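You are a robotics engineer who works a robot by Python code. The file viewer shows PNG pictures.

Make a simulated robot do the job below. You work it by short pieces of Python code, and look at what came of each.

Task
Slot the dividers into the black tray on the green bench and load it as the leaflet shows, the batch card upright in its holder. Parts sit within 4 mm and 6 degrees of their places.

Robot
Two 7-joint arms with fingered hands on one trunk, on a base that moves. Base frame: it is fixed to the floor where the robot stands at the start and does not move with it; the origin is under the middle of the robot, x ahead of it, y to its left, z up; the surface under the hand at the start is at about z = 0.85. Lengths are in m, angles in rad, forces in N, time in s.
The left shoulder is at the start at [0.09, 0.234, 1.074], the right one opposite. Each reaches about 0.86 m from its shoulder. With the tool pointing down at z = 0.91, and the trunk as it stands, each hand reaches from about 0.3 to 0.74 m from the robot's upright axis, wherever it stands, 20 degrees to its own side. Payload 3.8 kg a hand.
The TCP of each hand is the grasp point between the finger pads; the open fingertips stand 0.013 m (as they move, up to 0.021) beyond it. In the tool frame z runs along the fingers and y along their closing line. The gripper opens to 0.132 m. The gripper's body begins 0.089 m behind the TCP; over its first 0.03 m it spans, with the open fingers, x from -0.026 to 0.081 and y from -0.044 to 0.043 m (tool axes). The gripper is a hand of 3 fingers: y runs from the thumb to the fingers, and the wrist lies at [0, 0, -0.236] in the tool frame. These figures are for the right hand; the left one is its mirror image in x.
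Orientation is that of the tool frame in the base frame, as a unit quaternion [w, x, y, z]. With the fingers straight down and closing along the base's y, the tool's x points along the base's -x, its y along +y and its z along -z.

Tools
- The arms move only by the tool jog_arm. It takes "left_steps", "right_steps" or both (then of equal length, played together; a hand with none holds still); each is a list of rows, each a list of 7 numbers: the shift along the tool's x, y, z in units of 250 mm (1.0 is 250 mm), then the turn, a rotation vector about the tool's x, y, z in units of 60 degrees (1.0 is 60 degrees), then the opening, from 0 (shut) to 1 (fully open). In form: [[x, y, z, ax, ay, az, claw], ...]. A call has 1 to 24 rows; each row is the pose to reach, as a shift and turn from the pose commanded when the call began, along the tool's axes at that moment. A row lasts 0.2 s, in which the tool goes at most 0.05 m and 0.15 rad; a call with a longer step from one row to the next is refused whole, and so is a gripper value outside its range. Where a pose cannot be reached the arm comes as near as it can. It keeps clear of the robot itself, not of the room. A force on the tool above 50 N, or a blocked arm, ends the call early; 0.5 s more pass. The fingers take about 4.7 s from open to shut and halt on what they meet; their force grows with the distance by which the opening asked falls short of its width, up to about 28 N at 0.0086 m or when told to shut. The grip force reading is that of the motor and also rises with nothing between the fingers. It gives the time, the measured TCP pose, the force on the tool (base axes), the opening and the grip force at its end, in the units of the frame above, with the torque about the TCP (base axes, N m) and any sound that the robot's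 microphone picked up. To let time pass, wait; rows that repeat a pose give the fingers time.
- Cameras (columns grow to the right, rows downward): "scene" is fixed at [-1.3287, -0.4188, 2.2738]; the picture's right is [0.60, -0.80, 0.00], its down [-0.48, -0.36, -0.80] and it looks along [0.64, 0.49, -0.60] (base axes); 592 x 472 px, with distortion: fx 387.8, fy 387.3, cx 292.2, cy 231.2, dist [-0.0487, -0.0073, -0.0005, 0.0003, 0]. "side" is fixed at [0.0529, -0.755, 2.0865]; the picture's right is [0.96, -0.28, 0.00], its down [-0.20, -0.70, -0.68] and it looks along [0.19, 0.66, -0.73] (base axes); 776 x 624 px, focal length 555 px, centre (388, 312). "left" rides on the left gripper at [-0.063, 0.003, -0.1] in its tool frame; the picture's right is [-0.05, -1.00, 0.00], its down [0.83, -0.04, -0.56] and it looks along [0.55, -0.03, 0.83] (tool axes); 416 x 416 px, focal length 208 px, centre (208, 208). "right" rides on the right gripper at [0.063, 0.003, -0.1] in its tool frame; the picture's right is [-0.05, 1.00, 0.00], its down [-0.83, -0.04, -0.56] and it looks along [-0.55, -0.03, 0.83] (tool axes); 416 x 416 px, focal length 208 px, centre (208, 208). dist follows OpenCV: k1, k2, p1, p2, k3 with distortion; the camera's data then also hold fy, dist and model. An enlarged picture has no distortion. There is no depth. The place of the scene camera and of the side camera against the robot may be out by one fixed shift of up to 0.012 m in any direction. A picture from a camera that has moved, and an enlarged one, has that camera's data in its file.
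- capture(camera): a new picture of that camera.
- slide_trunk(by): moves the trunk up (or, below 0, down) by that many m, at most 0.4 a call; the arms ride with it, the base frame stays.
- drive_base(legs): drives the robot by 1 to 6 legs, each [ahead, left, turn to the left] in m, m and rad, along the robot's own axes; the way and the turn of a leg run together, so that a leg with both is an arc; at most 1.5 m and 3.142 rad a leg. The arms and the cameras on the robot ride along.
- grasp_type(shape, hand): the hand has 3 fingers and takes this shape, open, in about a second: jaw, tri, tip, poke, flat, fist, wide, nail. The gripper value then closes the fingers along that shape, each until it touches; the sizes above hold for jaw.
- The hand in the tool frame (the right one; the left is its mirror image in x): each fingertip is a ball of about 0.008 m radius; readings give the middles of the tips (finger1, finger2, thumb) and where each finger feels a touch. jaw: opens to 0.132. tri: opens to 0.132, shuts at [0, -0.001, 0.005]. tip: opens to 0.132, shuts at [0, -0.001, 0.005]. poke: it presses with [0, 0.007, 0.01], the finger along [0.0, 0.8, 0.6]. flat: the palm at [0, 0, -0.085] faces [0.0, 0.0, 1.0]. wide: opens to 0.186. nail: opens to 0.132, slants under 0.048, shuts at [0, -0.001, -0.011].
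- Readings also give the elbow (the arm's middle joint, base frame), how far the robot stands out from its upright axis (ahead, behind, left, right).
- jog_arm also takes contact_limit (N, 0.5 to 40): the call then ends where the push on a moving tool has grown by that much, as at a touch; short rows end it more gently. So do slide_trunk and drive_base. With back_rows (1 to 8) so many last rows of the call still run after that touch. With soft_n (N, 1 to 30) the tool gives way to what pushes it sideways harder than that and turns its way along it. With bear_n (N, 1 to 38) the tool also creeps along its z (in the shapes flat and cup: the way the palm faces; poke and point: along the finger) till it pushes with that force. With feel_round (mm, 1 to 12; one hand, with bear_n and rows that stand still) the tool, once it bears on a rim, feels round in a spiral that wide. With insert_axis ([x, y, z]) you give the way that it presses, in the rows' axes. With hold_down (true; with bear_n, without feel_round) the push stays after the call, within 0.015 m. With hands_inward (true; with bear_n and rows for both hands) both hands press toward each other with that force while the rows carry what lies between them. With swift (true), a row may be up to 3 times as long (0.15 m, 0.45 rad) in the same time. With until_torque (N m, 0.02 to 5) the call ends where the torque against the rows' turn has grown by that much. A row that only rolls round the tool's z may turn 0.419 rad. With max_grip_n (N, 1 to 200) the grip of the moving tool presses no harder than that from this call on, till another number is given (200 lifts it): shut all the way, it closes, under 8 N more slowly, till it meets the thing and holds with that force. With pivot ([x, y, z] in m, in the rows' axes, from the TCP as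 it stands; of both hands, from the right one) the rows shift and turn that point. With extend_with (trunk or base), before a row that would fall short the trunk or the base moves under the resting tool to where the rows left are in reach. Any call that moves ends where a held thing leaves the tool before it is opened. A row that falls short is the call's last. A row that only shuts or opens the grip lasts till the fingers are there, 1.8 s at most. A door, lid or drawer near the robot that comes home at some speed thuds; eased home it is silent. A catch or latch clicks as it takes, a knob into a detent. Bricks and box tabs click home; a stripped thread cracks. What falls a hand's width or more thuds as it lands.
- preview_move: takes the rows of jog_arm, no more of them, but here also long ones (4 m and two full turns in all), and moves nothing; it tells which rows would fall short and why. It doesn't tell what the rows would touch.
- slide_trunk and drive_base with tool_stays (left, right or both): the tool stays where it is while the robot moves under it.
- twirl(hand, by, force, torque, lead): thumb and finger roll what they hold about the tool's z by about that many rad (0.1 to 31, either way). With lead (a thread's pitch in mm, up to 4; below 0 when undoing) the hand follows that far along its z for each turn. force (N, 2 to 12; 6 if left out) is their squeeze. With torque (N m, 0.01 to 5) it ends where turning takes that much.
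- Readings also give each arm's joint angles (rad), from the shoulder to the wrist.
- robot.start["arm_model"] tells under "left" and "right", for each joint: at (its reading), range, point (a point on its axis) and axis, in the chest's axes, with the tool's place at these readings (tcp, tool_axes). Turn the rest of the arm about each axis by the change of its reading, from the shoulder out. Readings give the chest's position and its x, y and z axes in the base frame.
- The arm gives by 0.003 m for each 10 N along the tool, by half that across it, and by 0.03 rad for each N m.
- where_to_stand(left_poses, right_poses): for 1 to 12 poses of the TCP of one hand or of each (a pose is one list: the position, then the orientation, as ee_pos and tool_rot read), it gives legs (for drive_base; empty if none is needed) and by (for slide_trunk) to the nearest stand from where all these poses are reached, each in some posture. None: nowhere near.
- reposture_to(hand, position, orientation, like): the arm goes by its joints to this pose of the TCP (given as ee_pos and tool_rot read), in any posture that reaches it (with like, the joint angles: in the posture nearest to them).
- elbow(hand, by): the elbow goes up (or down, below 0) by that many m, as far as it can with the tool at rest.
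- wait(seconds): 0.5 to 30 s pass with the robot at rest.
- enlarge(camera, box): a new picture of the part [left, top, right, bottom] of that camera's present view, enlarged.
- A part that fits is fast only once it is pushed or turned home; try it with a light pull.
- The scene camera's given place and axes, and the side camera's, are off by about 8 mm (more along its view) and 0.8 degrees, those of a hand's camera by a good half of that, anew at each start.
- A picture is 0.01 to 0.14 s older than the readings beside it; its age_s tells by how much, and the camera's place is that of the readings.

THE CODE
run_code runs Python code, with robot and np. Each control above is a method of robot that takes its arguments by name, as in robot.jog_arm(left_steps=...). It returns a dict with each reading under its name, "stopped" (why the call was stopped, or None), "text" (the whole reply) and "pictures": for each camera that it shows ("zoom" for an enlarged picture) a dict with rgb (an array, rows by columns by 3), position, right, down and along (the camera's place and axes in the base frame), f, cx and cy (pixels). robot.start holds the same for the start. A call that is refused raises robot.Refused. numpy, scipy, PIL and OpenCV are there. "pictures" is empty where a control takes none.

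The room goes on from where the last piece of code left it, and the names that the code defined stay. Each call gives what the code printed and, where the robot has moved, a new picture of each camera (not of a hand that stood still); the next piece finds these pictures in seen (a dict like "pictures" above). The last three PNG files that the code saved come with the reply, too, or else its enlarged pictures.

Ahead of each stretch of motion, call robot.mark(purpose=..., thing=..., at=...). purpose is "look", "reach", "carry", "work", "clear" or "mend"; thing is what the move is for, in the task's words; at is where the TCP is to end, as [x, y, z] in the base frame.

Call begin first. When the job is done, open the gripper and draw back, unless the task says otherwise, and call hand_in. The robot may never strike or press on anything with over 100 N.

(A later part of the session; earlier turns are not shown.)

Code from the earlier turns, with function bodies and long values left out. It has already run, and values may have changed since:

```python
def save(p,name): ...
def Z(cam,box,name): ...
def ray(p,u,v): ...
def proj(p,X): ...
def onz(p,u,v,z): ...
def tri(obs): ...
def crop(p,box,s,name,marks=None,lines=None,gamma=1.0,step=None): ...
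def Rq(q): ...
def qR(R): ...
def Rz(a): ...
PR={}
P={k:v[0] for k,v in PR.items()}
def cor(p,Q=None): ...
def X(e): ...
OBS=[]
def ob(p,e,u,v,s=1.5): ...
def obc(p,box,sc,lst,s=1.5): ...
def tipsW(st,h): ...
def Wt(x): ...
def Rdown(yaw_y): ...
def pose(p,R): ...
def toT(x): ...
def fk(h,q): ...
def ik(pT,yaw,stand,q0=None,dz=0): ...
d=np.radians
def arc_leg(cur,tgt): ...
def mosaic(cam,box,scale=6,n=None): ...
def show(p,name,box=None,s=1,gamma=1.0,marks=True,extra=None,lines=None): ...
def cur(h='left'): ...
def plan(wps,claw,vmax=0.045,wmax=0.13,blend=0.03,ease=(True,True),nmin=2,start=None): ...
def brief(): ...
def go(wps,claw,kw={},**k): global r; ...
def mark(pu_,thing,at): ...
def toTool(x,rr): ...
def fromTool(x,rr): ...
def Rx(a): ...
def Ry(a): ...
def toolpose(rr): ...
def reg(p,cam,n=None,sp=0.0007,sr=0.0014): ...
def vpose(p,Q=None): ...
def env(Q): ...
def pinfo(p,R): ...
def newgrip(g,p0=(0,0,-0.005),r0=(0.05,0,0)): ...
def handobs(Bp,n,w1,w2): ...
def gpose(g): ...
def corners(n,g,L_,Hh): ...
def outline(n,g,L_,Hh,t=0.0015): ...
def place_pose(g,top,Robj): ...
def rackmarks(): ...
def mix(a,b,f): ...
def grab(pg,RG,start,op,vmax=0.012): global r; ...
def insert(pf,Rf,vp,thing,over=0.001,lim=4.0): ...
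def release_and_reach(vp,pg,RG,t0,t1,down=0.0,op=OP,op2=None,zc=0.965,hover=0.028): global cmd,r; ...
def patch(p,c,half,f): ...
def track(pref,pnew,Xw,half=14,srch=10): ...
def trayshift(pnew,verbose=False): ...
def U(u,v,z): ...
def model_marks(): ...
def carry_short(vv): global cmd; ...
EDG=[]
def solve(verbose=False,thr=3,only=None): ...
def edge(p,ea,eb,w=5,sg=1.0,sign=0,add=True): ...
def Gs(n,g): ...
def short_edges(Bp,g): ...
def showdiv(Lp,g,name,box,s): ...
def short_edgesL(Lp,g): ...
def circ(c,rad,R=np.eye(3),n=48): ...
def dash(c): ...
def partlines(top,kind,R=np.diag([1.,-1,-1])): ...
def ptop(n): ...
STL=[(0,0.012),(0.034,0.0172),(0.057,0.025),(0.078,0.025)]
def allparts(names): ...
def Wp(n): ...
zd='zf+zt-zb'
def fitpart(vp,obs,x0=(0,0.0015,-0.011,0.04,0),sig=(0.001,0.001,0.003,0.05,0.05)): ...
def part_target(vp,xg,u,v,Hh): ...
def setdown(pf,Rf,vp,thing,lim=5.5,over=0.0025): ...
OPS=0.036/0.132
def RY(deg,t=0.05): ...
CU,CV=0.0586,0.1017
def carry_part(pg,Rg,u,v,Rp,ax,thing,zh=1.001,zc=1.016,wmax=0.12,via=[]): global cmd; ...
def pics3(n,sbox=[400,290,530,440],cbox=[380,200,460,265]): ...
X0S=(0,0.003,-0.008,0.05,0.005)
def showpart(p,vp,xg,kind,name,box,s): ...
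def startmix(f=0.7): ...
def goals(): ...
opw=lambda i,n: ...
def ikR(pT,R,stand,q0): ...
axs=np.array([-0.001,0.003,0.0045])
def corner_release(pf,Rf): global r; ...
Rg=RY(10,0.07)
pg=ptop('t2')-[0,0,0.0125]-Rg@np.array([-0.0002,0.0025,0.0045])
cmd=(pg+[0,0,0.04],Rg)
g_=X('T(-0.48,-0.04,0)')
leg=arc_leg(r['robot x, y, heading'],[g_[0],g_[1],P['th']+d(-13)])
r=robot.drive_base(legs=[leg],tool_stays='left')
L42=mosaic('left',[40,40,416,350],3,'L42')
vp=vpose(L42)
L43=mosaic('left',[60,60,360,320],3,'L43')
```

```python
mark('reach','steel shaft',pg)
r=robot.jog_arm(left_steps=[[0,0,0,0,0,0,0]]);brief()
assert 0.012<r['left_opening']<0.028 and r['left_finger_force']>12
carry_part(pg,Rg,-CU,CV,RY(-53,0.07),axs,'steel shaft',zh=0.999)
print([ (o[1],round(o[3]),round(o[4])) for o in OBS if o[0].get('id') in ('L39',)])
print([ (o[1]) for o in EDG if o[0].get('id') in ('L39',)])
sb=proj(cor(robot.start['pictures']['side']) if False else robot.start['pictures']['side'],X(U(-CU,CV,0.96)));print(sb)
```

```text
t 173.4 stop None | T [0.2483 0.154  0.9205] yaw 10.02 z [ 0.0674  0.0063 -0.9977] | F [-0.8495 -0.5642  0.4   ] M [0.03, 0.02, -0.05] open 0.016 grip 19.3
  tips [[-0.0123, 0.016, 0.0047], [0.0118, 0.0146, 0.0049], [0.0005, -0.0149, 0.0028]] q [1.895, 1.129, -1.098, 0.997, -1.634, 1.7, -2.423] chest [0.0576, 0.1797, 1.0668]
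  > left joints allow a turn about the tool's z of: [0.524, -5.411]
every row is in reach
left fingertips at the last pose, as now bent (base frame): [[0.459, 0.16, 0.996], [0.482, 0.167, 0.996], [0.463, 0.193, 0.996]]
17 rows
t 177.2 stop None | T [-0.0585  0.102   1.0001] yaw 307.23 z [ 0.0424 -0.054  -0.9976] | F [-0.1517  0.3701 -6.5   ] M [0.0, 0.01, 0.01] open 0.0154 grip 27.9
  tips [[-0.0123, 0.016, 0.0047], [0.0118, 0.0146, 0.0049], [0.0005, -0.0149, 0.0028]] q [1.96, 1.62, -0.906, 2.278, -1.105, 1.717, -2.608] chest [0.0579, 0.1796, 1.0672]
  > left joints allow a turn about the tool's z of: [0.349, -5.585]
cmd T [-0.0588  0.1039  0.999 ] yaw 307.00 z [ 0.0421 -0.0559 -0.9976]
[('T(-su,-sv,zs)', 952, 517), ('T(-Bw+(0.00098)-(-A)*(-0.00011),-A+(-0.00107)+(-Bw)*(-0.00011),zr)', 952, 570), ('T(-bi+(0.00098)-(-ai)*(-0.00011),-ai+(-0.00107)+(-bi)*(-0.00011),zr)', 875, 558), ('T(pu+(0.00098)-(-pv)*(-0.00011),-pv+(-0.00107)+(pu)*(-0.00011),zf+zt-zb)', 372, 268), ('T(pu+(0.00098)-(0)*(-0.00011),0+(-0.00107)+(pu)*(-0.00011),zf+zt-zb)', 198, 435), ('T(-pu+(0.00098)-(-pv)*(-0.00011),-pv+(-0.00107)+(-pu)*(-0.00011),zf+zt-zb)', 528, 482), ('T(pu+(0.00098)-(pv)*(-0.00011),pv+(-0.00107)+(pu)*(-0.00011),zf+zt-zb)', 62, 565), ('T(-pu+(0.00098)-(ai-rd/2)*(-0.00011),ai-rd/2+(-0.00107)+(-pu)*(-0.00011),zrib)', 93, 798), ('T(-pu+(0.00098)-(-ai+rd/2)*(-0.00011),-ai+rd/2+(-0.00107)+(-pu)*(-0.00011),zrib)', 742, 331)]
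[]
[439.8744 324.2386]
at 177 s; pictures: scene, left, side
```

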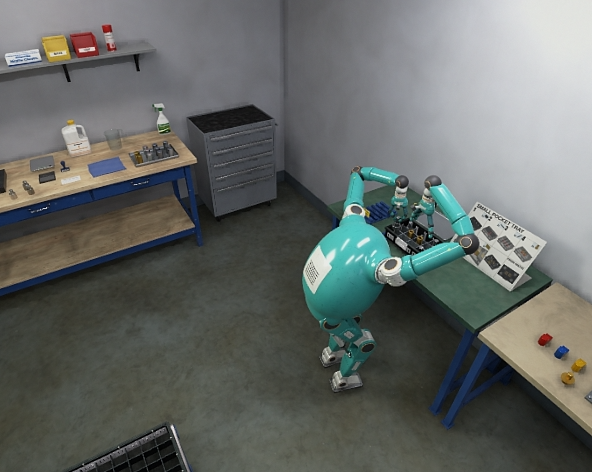

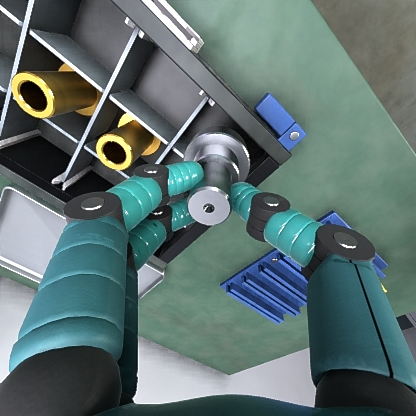

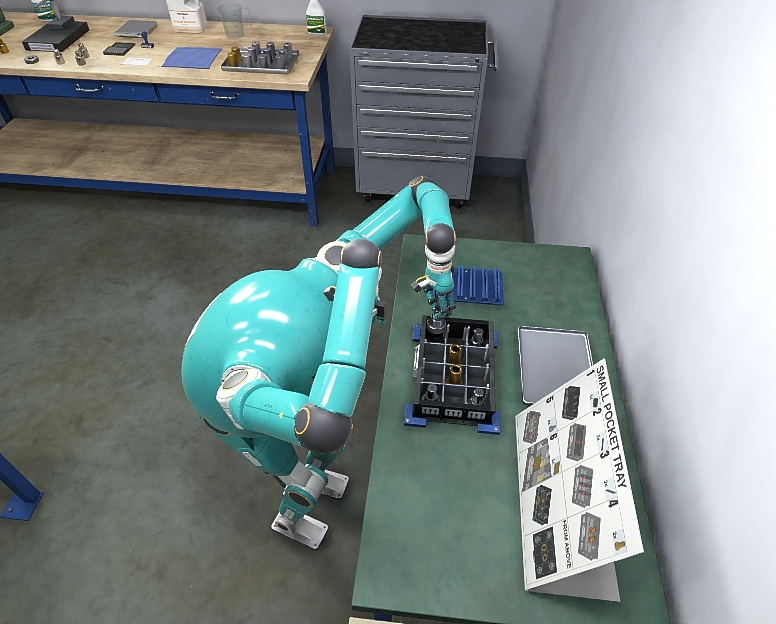

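```python
L44,B44,C44=pics3('L44',sbox=[395,270,515,410],cbox=[375,190,455,260])
```

```text
at 177 s; pictures: a.png, b.png, c.png
```

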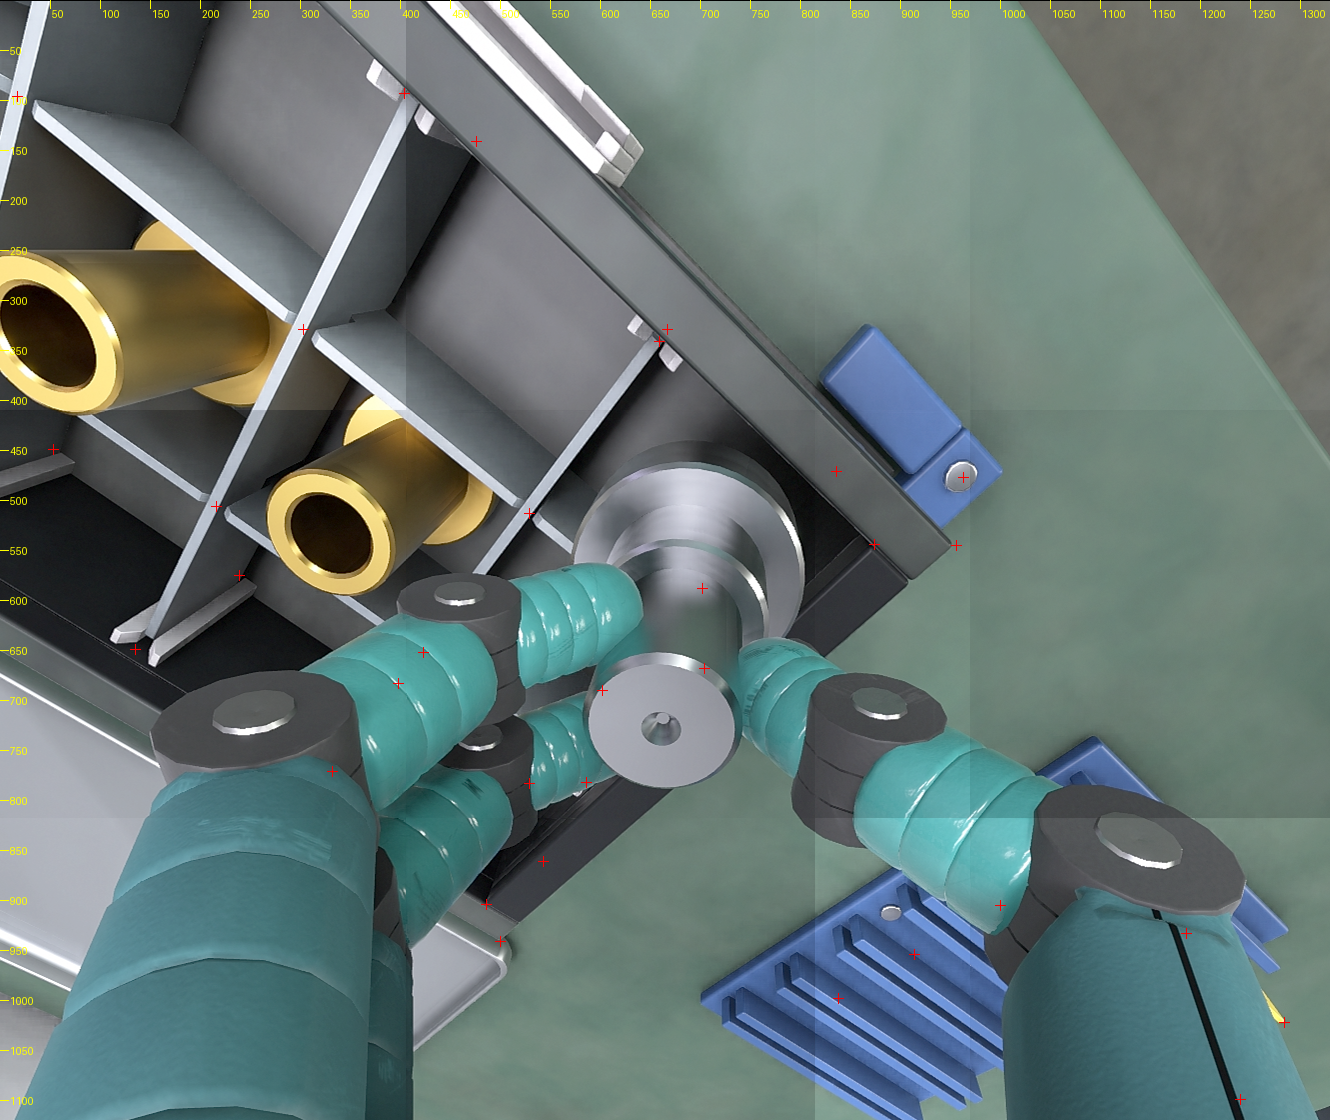

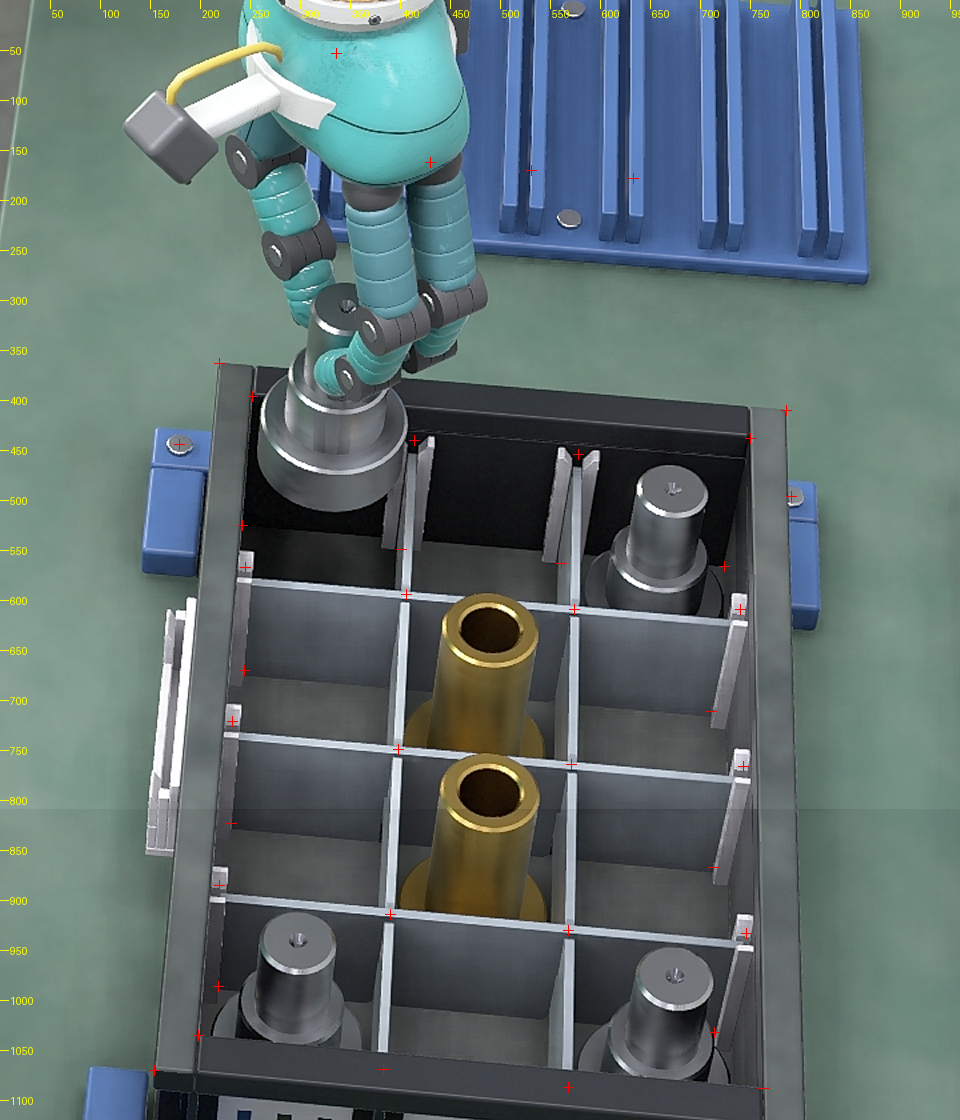

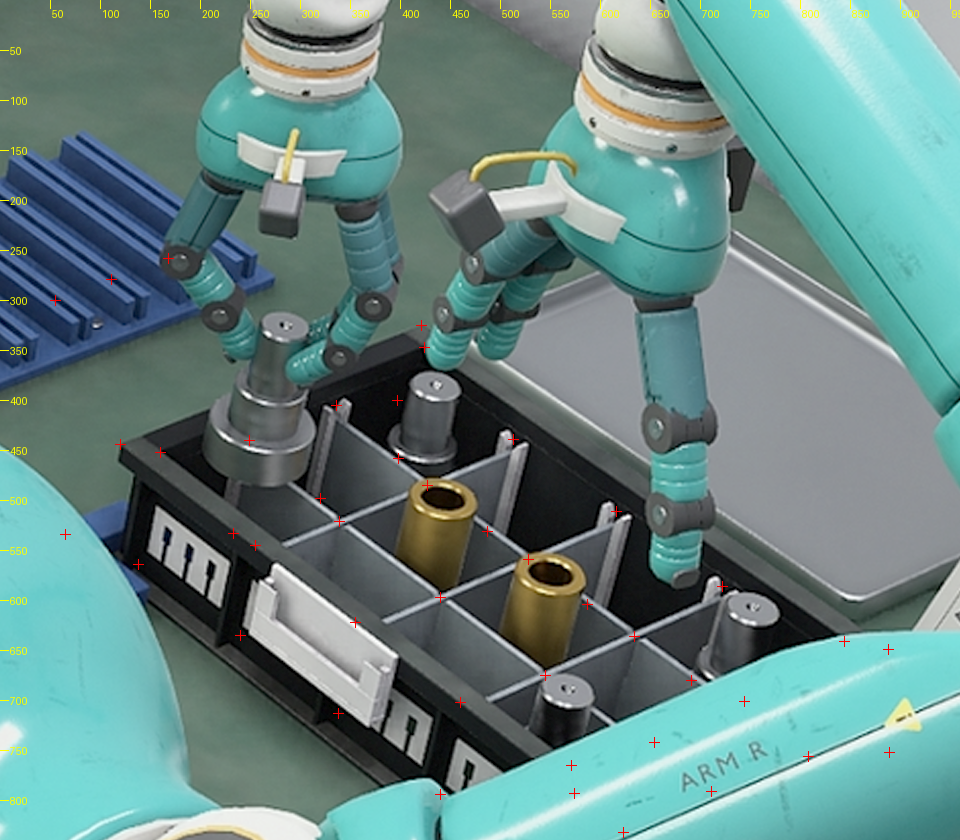

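```python
obc(L44,(0,0),1,[('T(-su,sv,zs)',960,476),(U('-Bw','A','zr'),952,545),(U('-bi','ai','zr'),874,546),(U('-pu','pv',zd),527,513),(U('-pu',0,zd),303,330),(U('pu',0,zd),217,506),(U('-pu','-pv',zd),18,98)])
solve(only=['L44'],verbose=True)
vp=vpose(L44);print('vis',pinfo(*vp));print('cmd',pinfo(*cmd))
N=None
xg=fitpart(vp,[(L44,0,1e-5,(661,728,N,N)),(L44,0.001,0.012,(584,653,740,787)),(L44,0.057,0.025,(573,462,804,N)),(L44,0.076,0.025,(N,441,N,N)),
 (B44,0,1e-5,(347,306,N,N)),(B44,0.057,0.025,(260,N,408,N)),(B44,0.076,0.025,(N,N,N,511)),(C44,0,1e-5,(285,324,N,N)),(C44,0.057,0.025,(204,N,315,N))],x0=X0S,sig=(0.002,0.002,0.003,0.05,0.05))
pf,Rf=part_target(vp,xg,-CU,CV,0.0775)
showpart(L44,vp,xg,STL,'a.png',(480,380,900,820),2)
showpart(B44,vp,xg,STL,'b.png',(200,240,500,620),2.5)
```

```text
rms 0.7
L44_p0=-0.0003(0.3); L44_r0=0.0003(1.2); L44_p1=0.0003(0.3); L44_r1=-0.0001(1.3); L44_p2=0.0006(0.3); L44_r2=0.0001(1.0)
vis T [-0.059   0.1018  0.9992] yaw 307.13 z [ 0.0411 -0.053  -0.9977]
cmd T [-0.0588  0.1039  0.999 ] yaw 307.00 z [ 0.0421 -0.0559 -0.9976]
res [ 0.4 -0.  -0.8 -0.2  2.4  0.9 -1.   0.   1.7  0.1  0.9  2.1  0.6 -1.1  0.2  0.5  2.5  4.  -0.3  0.1  0.4 -0.   1.  -0.1]
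in hand [ 0.0002  0.0039 -0.0081  0.0977  0.0005]
top [-0.0569  0.0992  1.0075] base [-0.0582  0.1012  0.9305]
pocket [-0.0576  0.1006  0.9298] final T [-0.0596  0.103   0.9214] yaw 307.14 z [ 0.0585 -0.078  -0.9952]
at 177 s; pictures: a.png, b.png
```

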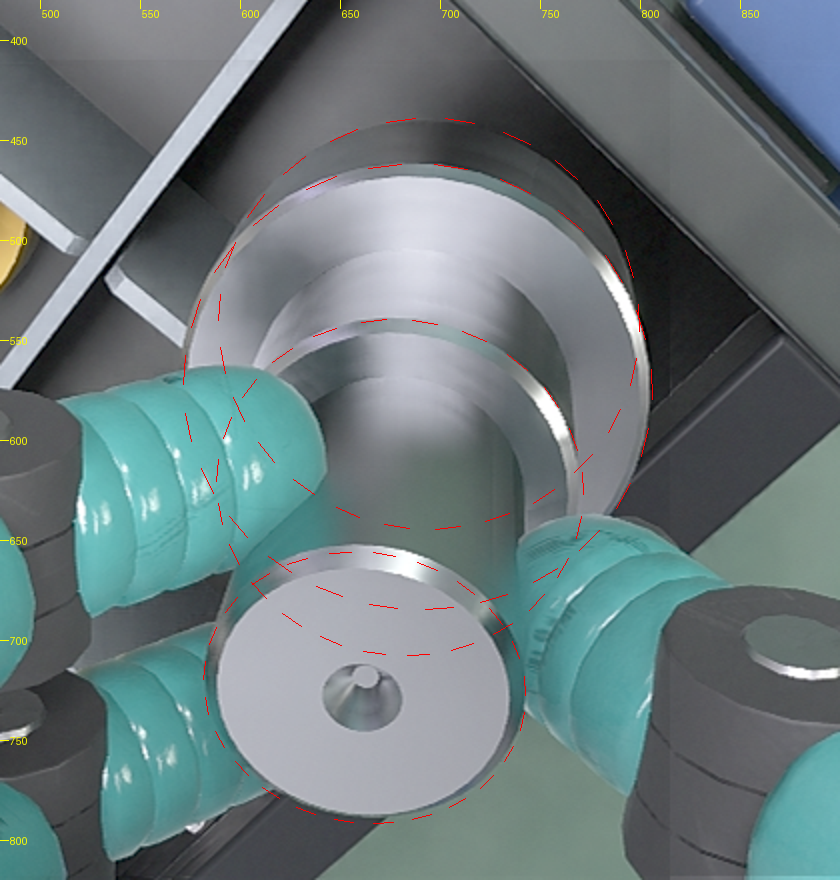

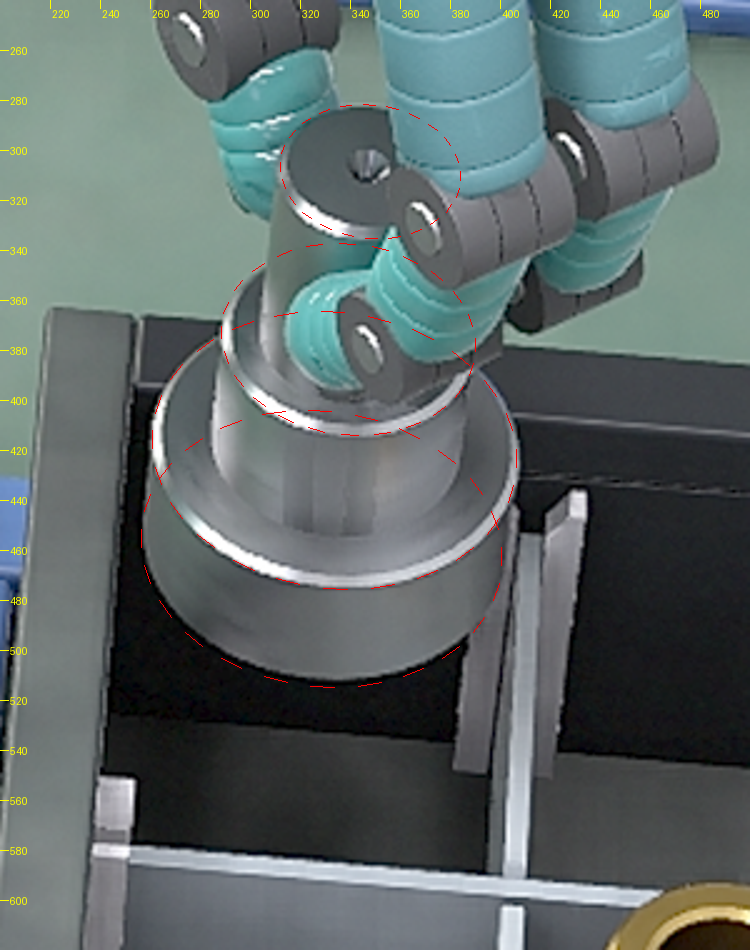

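```python
setdown(pf,Rf,startmix(0.5),'steel shaft',lim=8,over=0.0025)
B45=mosaic('side',[395,290,515,430],8);show(B45,'b.png',gamma=0.7,marks=False,lines=goals())
L45=mosaic('left',[20,0,400,320],3.5,'L45');show(L45,'a.png',gamma=0.7,lines=goals())
```

```text
20 rows
t 181.6 stop None | T [-0.0613  0.1042  0.9211] yaw 307.13 z [ 0.0599 -0.0808 -0.9949] | F [ 0.6735 -0.5886 -2.8   ] M [0.08, -0.01, 0.01] open 0.0153 grip 28.0
  tips [[-0.0123, 0.016, 0.0047], [0.0118, 0.0146, 0.0049], [0.0005, -0.0149, 0.0028]] q [1.756, 1.674, -0.958, 2.409, -1.295, 1.503, -2.615] chest [0.0577, 0.1796, 1.0673]
  > left joints allow a turn about the tool's z of: [0.349, -5.585]
at 182 s; pictures: scene, left, side, b.png, a.png
```

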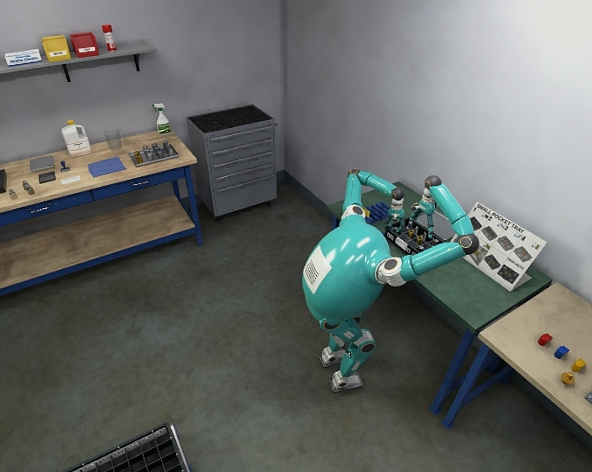

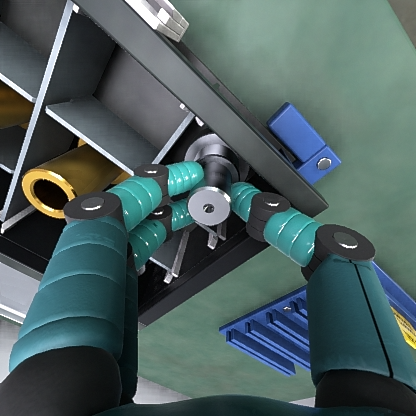

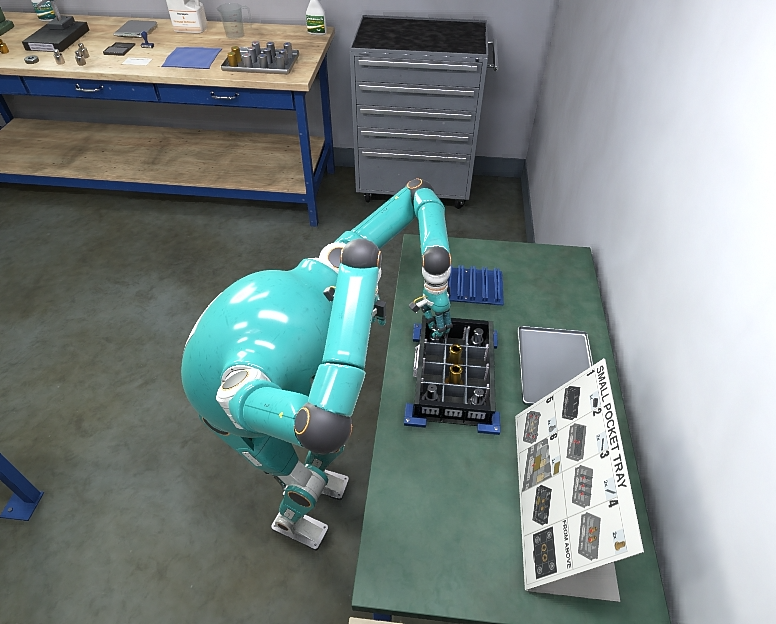

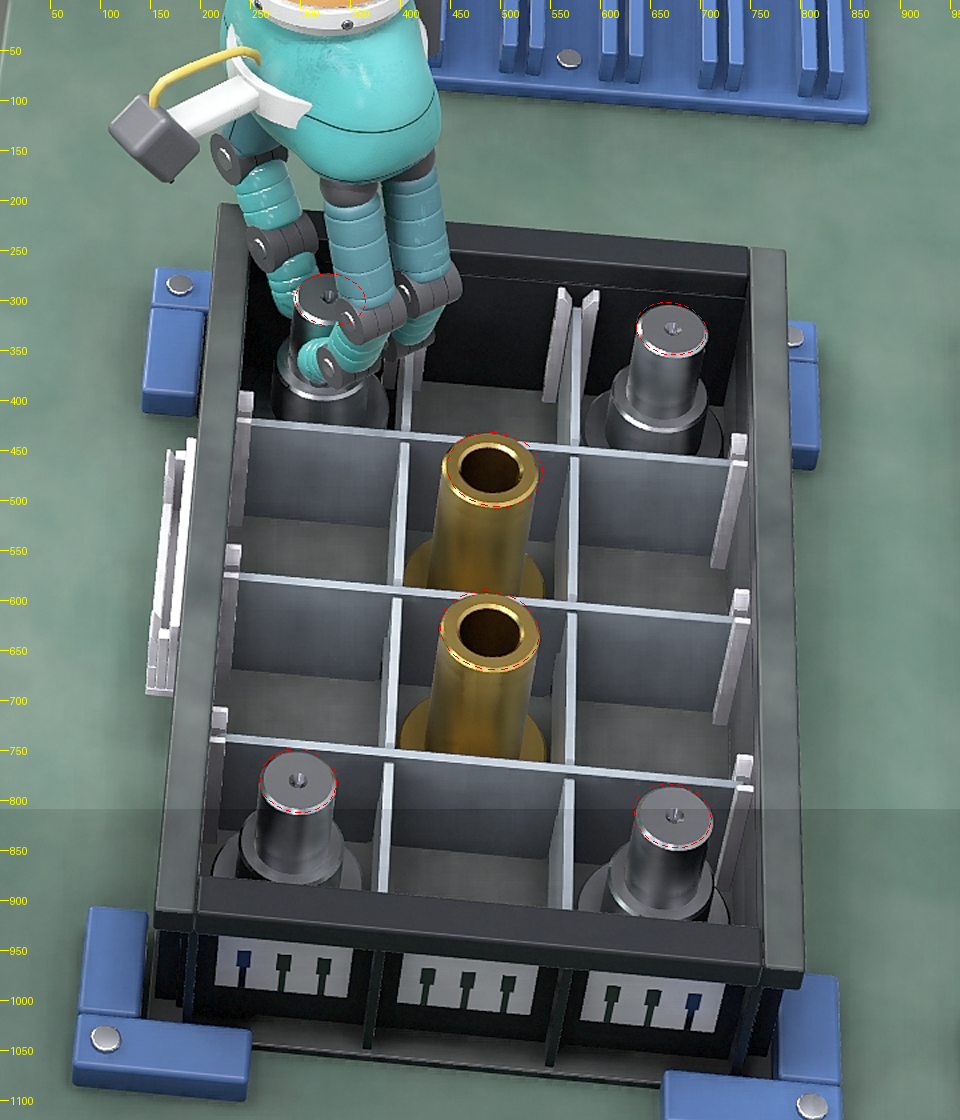

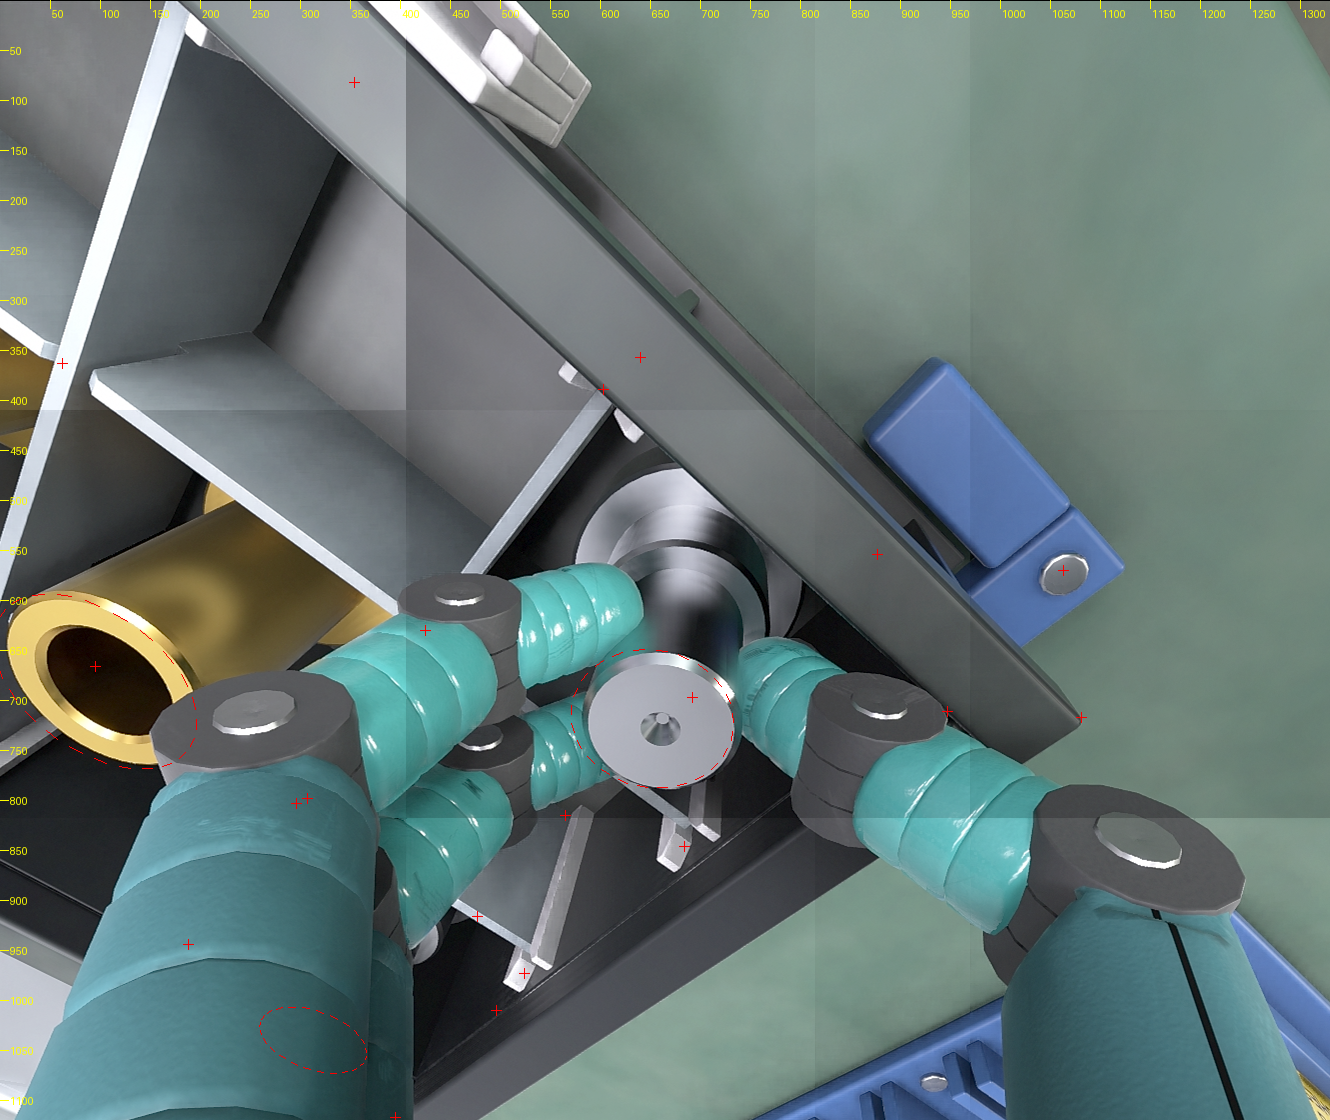

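```python
obc(L45,(0,0),1,[('T(-su,sv,zs)',1063,573),(U('-Bw','A','zr'),1081,717),(U('-pu',0,zd),69,366)])
edge(L45,U('-bi',0.01,'zr'),U('-bi',0.11,'zr'),w=10)
edge(L45,U('-Bw',0.05,'zr'),U('-Bw',0.145,'zr'),w=6)
solve(only=['L45'],verbose=True)
vp=vpose(L45);print(pinfo(*vp))
L45z=mosaic('left',[110,0,200,60],12);L45z['id']='L45'
show(L45z,'a.png',marks=False)
R2=mosaic('right',[0,0,416,416],2.5,'R2');show(R2,'b.png',gamma=0.7)
C45=mosaic('scene',[390,230,422,256],30);show(C45,'c.png',marks=False)
```

```text
edge T(-bi+(0.00098)-(0.01)*(-0.00011),0.01+(-0.00107)+(-bi)*(-0.00011),zr) [2.9 0.6] inl 0.78
  edge T(-Bw+(0.00098)-(0.05)*(-0.00011),0.05+(-0.00107)+(-Bw)*(-0.00011),zr) [-0.2  0.2] inl 0.76
rms 0.88
L45_p0=-0.0003(0.2); L45_r0=-0.0002(1.3); L45_p1=-0.0003(0.3); L45_r1=0.0002(1.3); L45_p2=0.0005(0.2); L45_r2=-0.0009(0.9)
T [-0.0598  0.1043  0.9213] yaw 307.15 z [ 0.0564 -0.0811 -0.9951]
at 182 s; pictures: a.png, b.png, c.png
```

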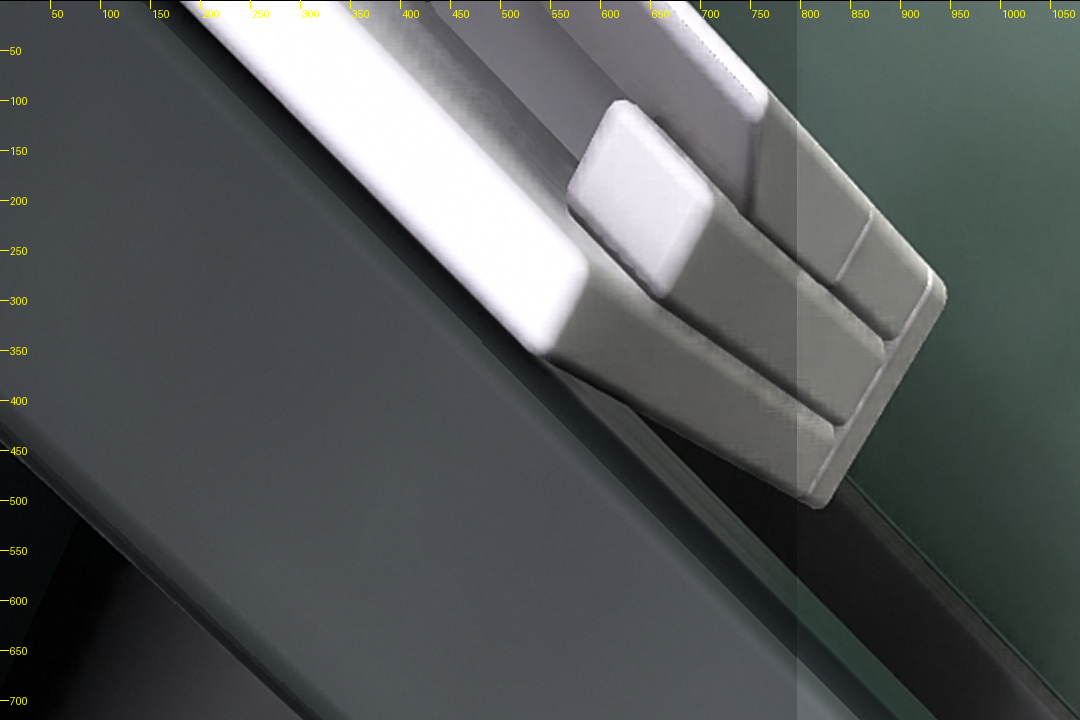

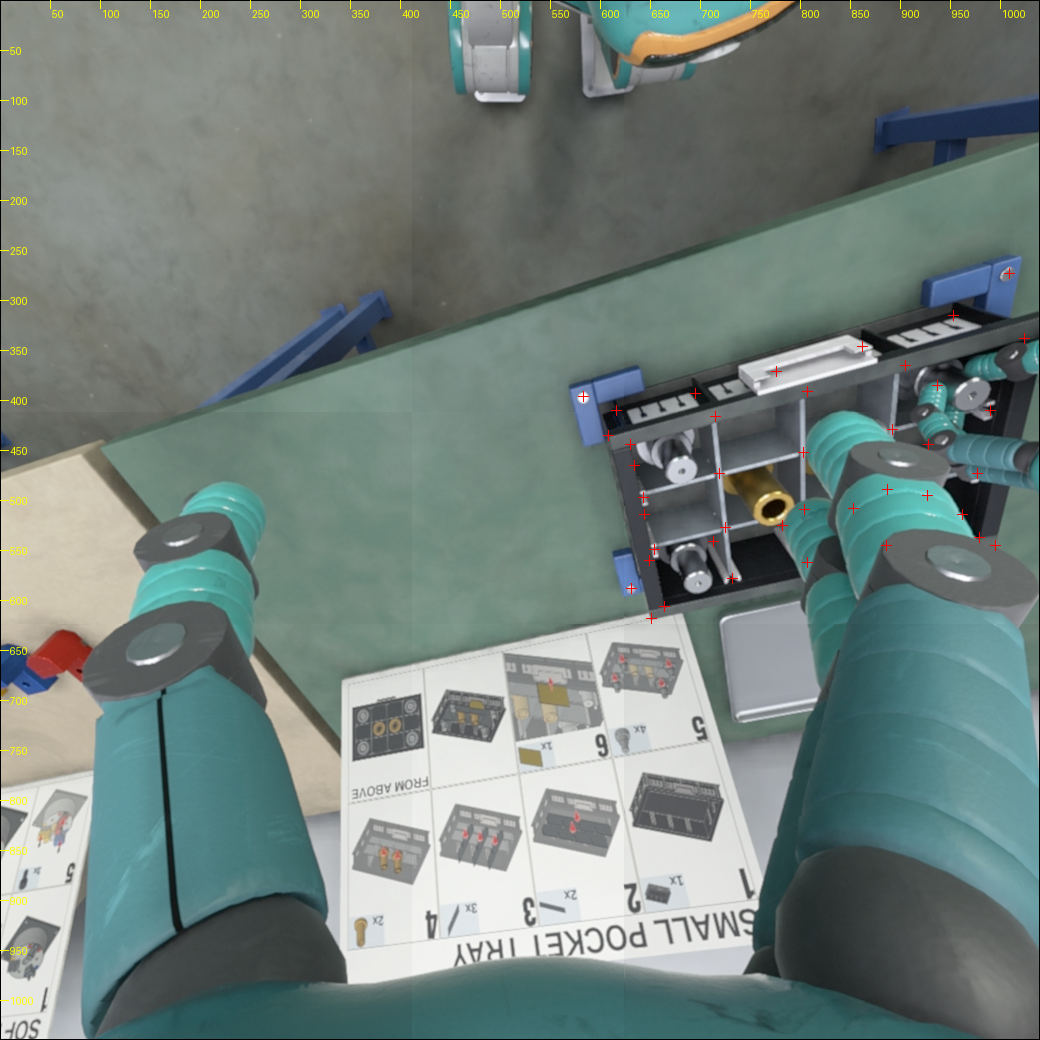

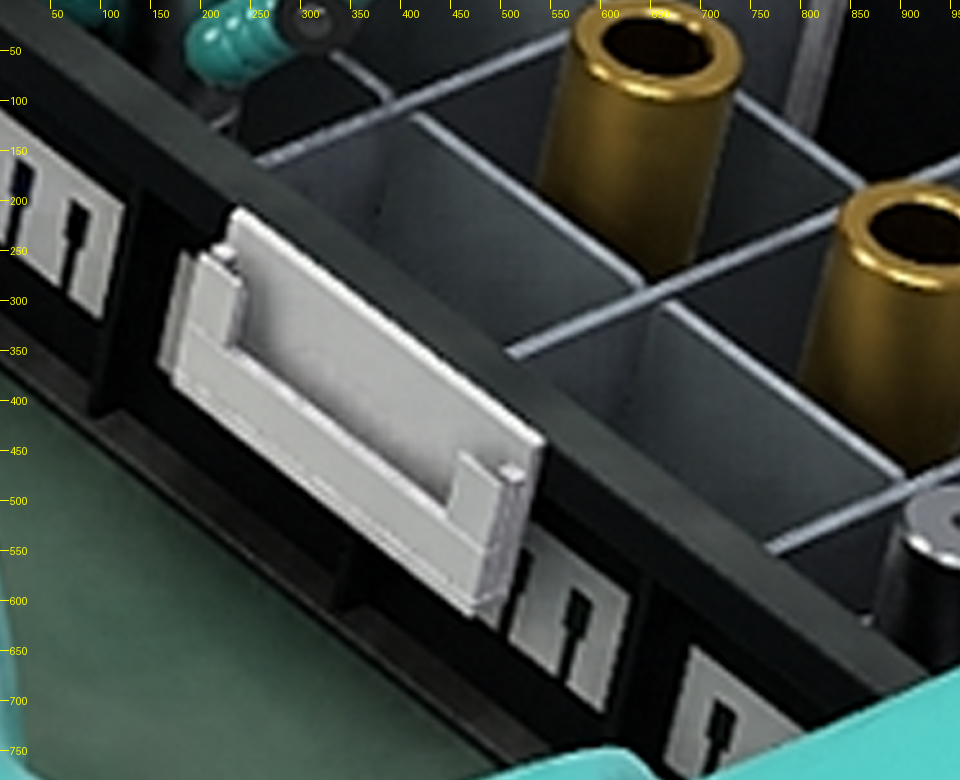

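```python
R2z=mosaic('right',[288,124,360,164],16);R2z['id']='R2';show(R2z,'a.png',marks=False)
B45z=mosaic('side',[408,340,428,382],28);show(B45z,'b.png',marks=False)
show(L44,'c.png',box=(400,0,680,210),s=4,marks=False)
```

```text
at 182 s; pictures: a.png, b.png, c.png
```

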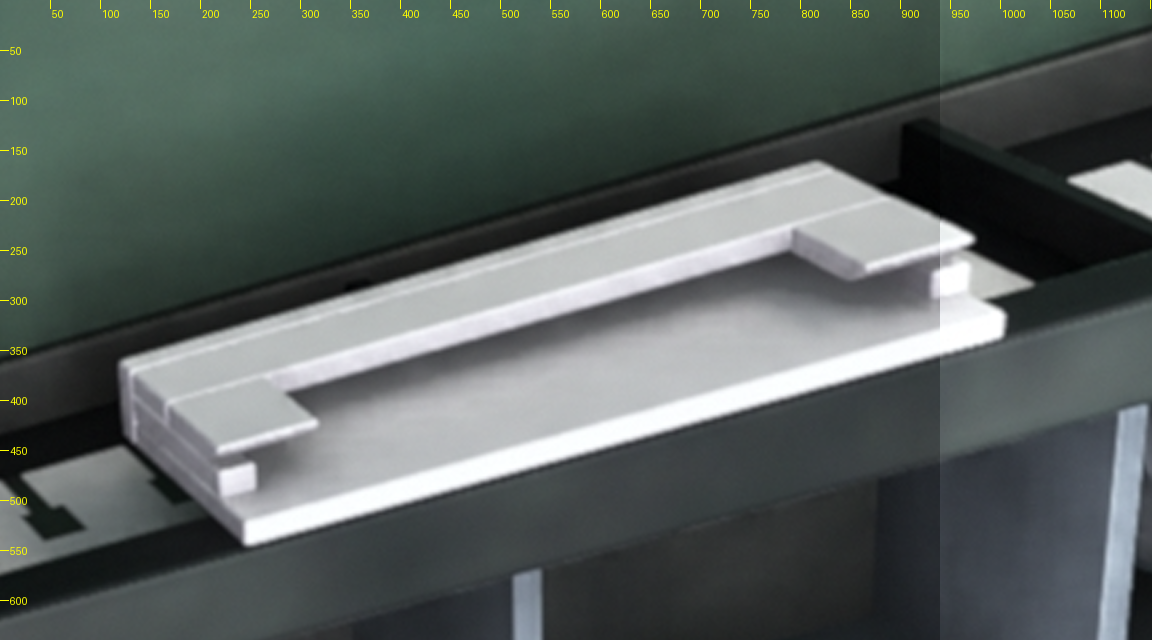

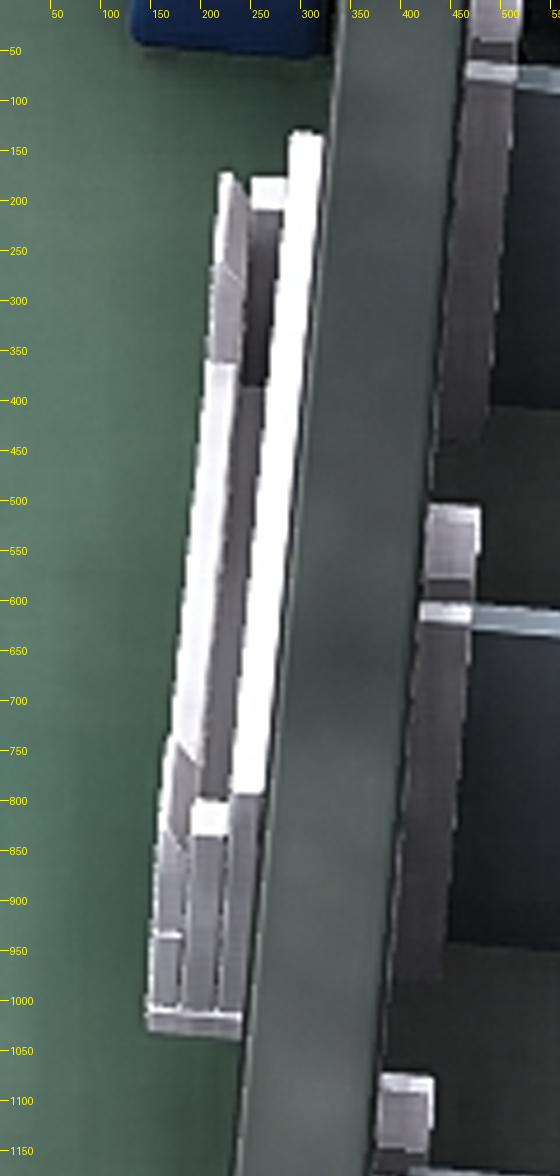

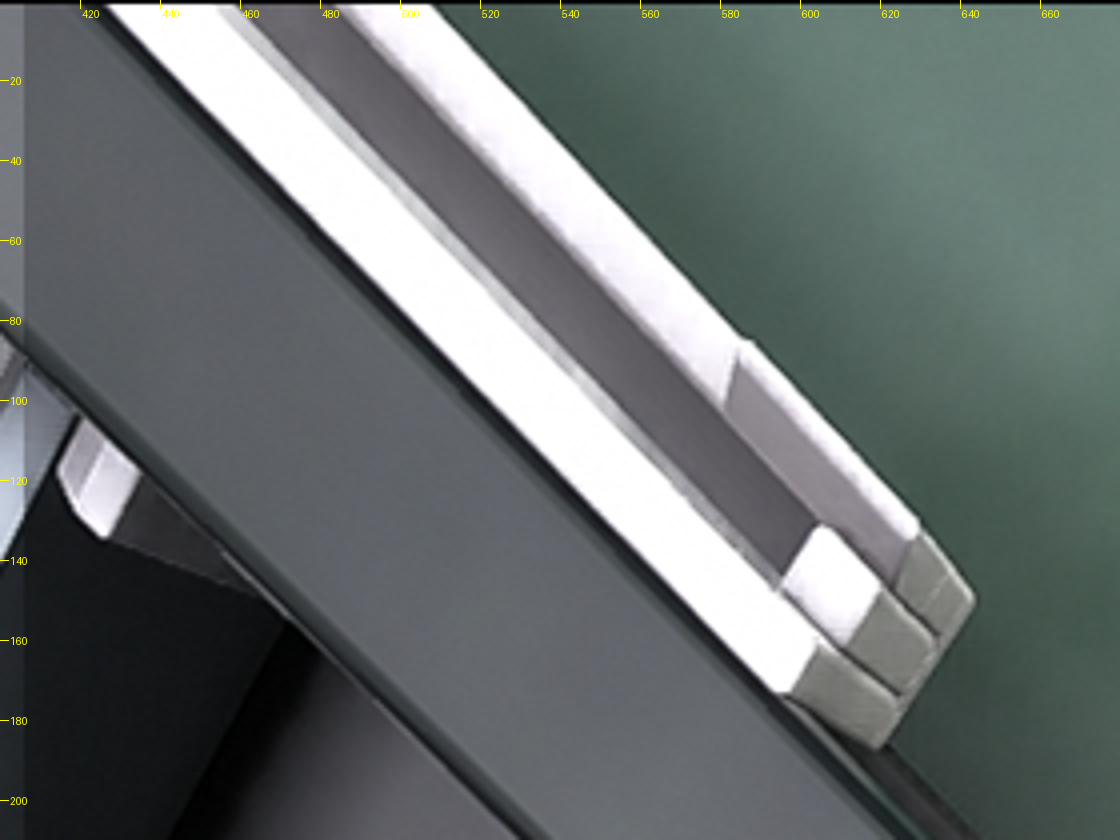

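```python
for k,v in dict(h_0=(0.1003,0.002),h_1=(0.1035,0.003),h_2=(0.107,0.003),h_3=(0.110,0.003),h_z=(0.922,0.005),h_r=(0.914,0.01),h_L=(0.04,0.005),h_i=(0.036,0.005),h_b=(0.88,0.02),h_f=(0.883,0.02),h_v=(0,0.001)).items(): PR[k]=v;P[k]=v[0]
def HH(u,v,z): return U(f'-{u}',f'h_v+({v})',z)
n0=len(OBS)
obc(R2,(0,0),1,[('T(-su,sv,zs)',1007,274),('T(-su,-sv,zs)',584,397),('T(su,-sv,zs)',632,588),(U('-pu','-pv',zd),719,473),(U('pu','-pv',zd),725,527),(U('-pu',0,zd),802,453),(U('Bw','-A','zr'),652,618)])
obc(R2z,(0,0),1,[(HH('h_0','-h_L','h_z'),244,546),(HH('h_1','-h_L','h_z'),243,519),(HH('h_0','h_L','h_z'),1005,335),(HH('h_1','h_L','h_z'),1007,310),
 (HH('h_1','-h_i','h_r'),256,489),(HH('h_2','-h_i','h_r'),255,461),(HH('h_1','-h_L','h_r'),220,498),(HH('h_1','h_i','h_r'),930,298),(HH('h_2','h_i','h_r'),933,270),(HH('h_2','h_L','h_r'),970,261),
 (HH('h_3','-h_L','h_b'),119,360),(HH('h_3','h_L','h_b'),819,160),(HH('h_3','h_L','h_r'),975,236),(HH('h_3','-h_L','h_r'),217,447),(HH('h_3','-h_L','h_f'),131,368)],s=4)
obc(B45z,(0,0),1,[(HH('h_0','h_L','h_z'),323,133),(HH('h_1','h_L','h_z'),291,131),(HH('h_0','-h_L','h_z'),263,795),(HH('h_1','-h_L','h_z'),232,793),
 (HH('h_2','h_L','h_r'),252,177),(HH('h_2','h_i','h_r'),250,208),(HH('h_2','-h_i','h_r'),194,798),(HH('h_2','-h_L','h_r'),191,833),(HH('h_1','-h_L','h_r'),227,835),(HH('h_3','-h_L','h_b'),146,1030),(HH('h_3','-h_L','h_f'),148,1008),(HH('h_2','h_i','h_f'),238,386),(HH('h_3','h_L','h_r'),220,172)],s=4)
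obc(L45z,(0,0),1,[(HH('h_0','h_L','h_z'),541,361),(HH('h_1','h_L','h_z'),592,265),(HH('h_1','h_L','h_r'),662,300),(HH('h_2','h_L','h_r'),717,197),(HH('h_2','h_i','h_r'),620,93),(HH('h_1','h_i','h_r'),564,196),(HH('h_3','h_L','h_r'),770,95),(HH('h_3','h_L','h_b'),950,295),(HH('h_0','h_L','h_b'),822,513),(HH('h_3','h_L','h_f'),931,272),(HH('h_0','h_L','h_f'),800,501)],s=5)
obc(L44,(400,0),4,[(HH('h_0','h_L','h_z'),785,698),(HH('h_1','h_L','h_z'),820,644),(HH('h_1','h_L','h_r'),846,648),(HH('h_2','h_L','h_r'),882,590),(HH('h_2','h_i','h_r'),821,520),(HH('h_1','h_i','h_r'),779,585),(HH('h_3','h_L','h_r'),922,525),(HH('h_3','h_L','h_b'),977,598),(HH('h_0','h_L','h_b'),878,752)],s=1.5)
obc(C45,(0,0),1,[(HH('h_0','h_L','h_z'),240,207),(HH('h_0','-h_L','h_z'),546,440),(HH('h_3','-h_L','h_b'),472,617),(HH('h_3','h_L','h_b'),173,386)],s=5)
solve(only=['h','R2'],verbose=True)
print({k:round(P[k],4) for k in P if k.startswith('c_') or k in('Lc','zc','zb','zt','Bw','zr')})
print(toT(X(HH('(h_1+h_2)/2',0,'h_f'))))
```

```text
rms 0.77
R2_p0=-0.0005(0.5); R2_r0=0.0004(1.1); R2_p1=0.0003(0.5); R2_r1=0.0001(1.1); R2_p2=0.0002(0.6); R2_r2=0.0002(1.1); h_0=0.1003(0.1); h_1=0.1033(0.1); h_2=0.1067(0.1); h_3=0.1097(0.1); h_z=0.9227(0.2); h_r=0.9156(0.2); h_L=0.0401(0.1); h_i=0.0361(0.1); h_b=0.8841(0.4); h_f=0.8879(0.4); h_v=0.0002(0.1)
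{'zr': np.float64(0.922), 'Bw': np.float64(0.0999), 'zt': np.float64(0.9057), 'zb': np.float64(0.8563), 'zc': np.float64(0.9117), 'Lc': np.float64(0.0349), 'c_u': np.float64(-0.0951), 'c_v': np.float64(-0.0)}
[-0.104  -0.0009  0.8879]
at 182 s; pictures: none, as the robot has not moved
```

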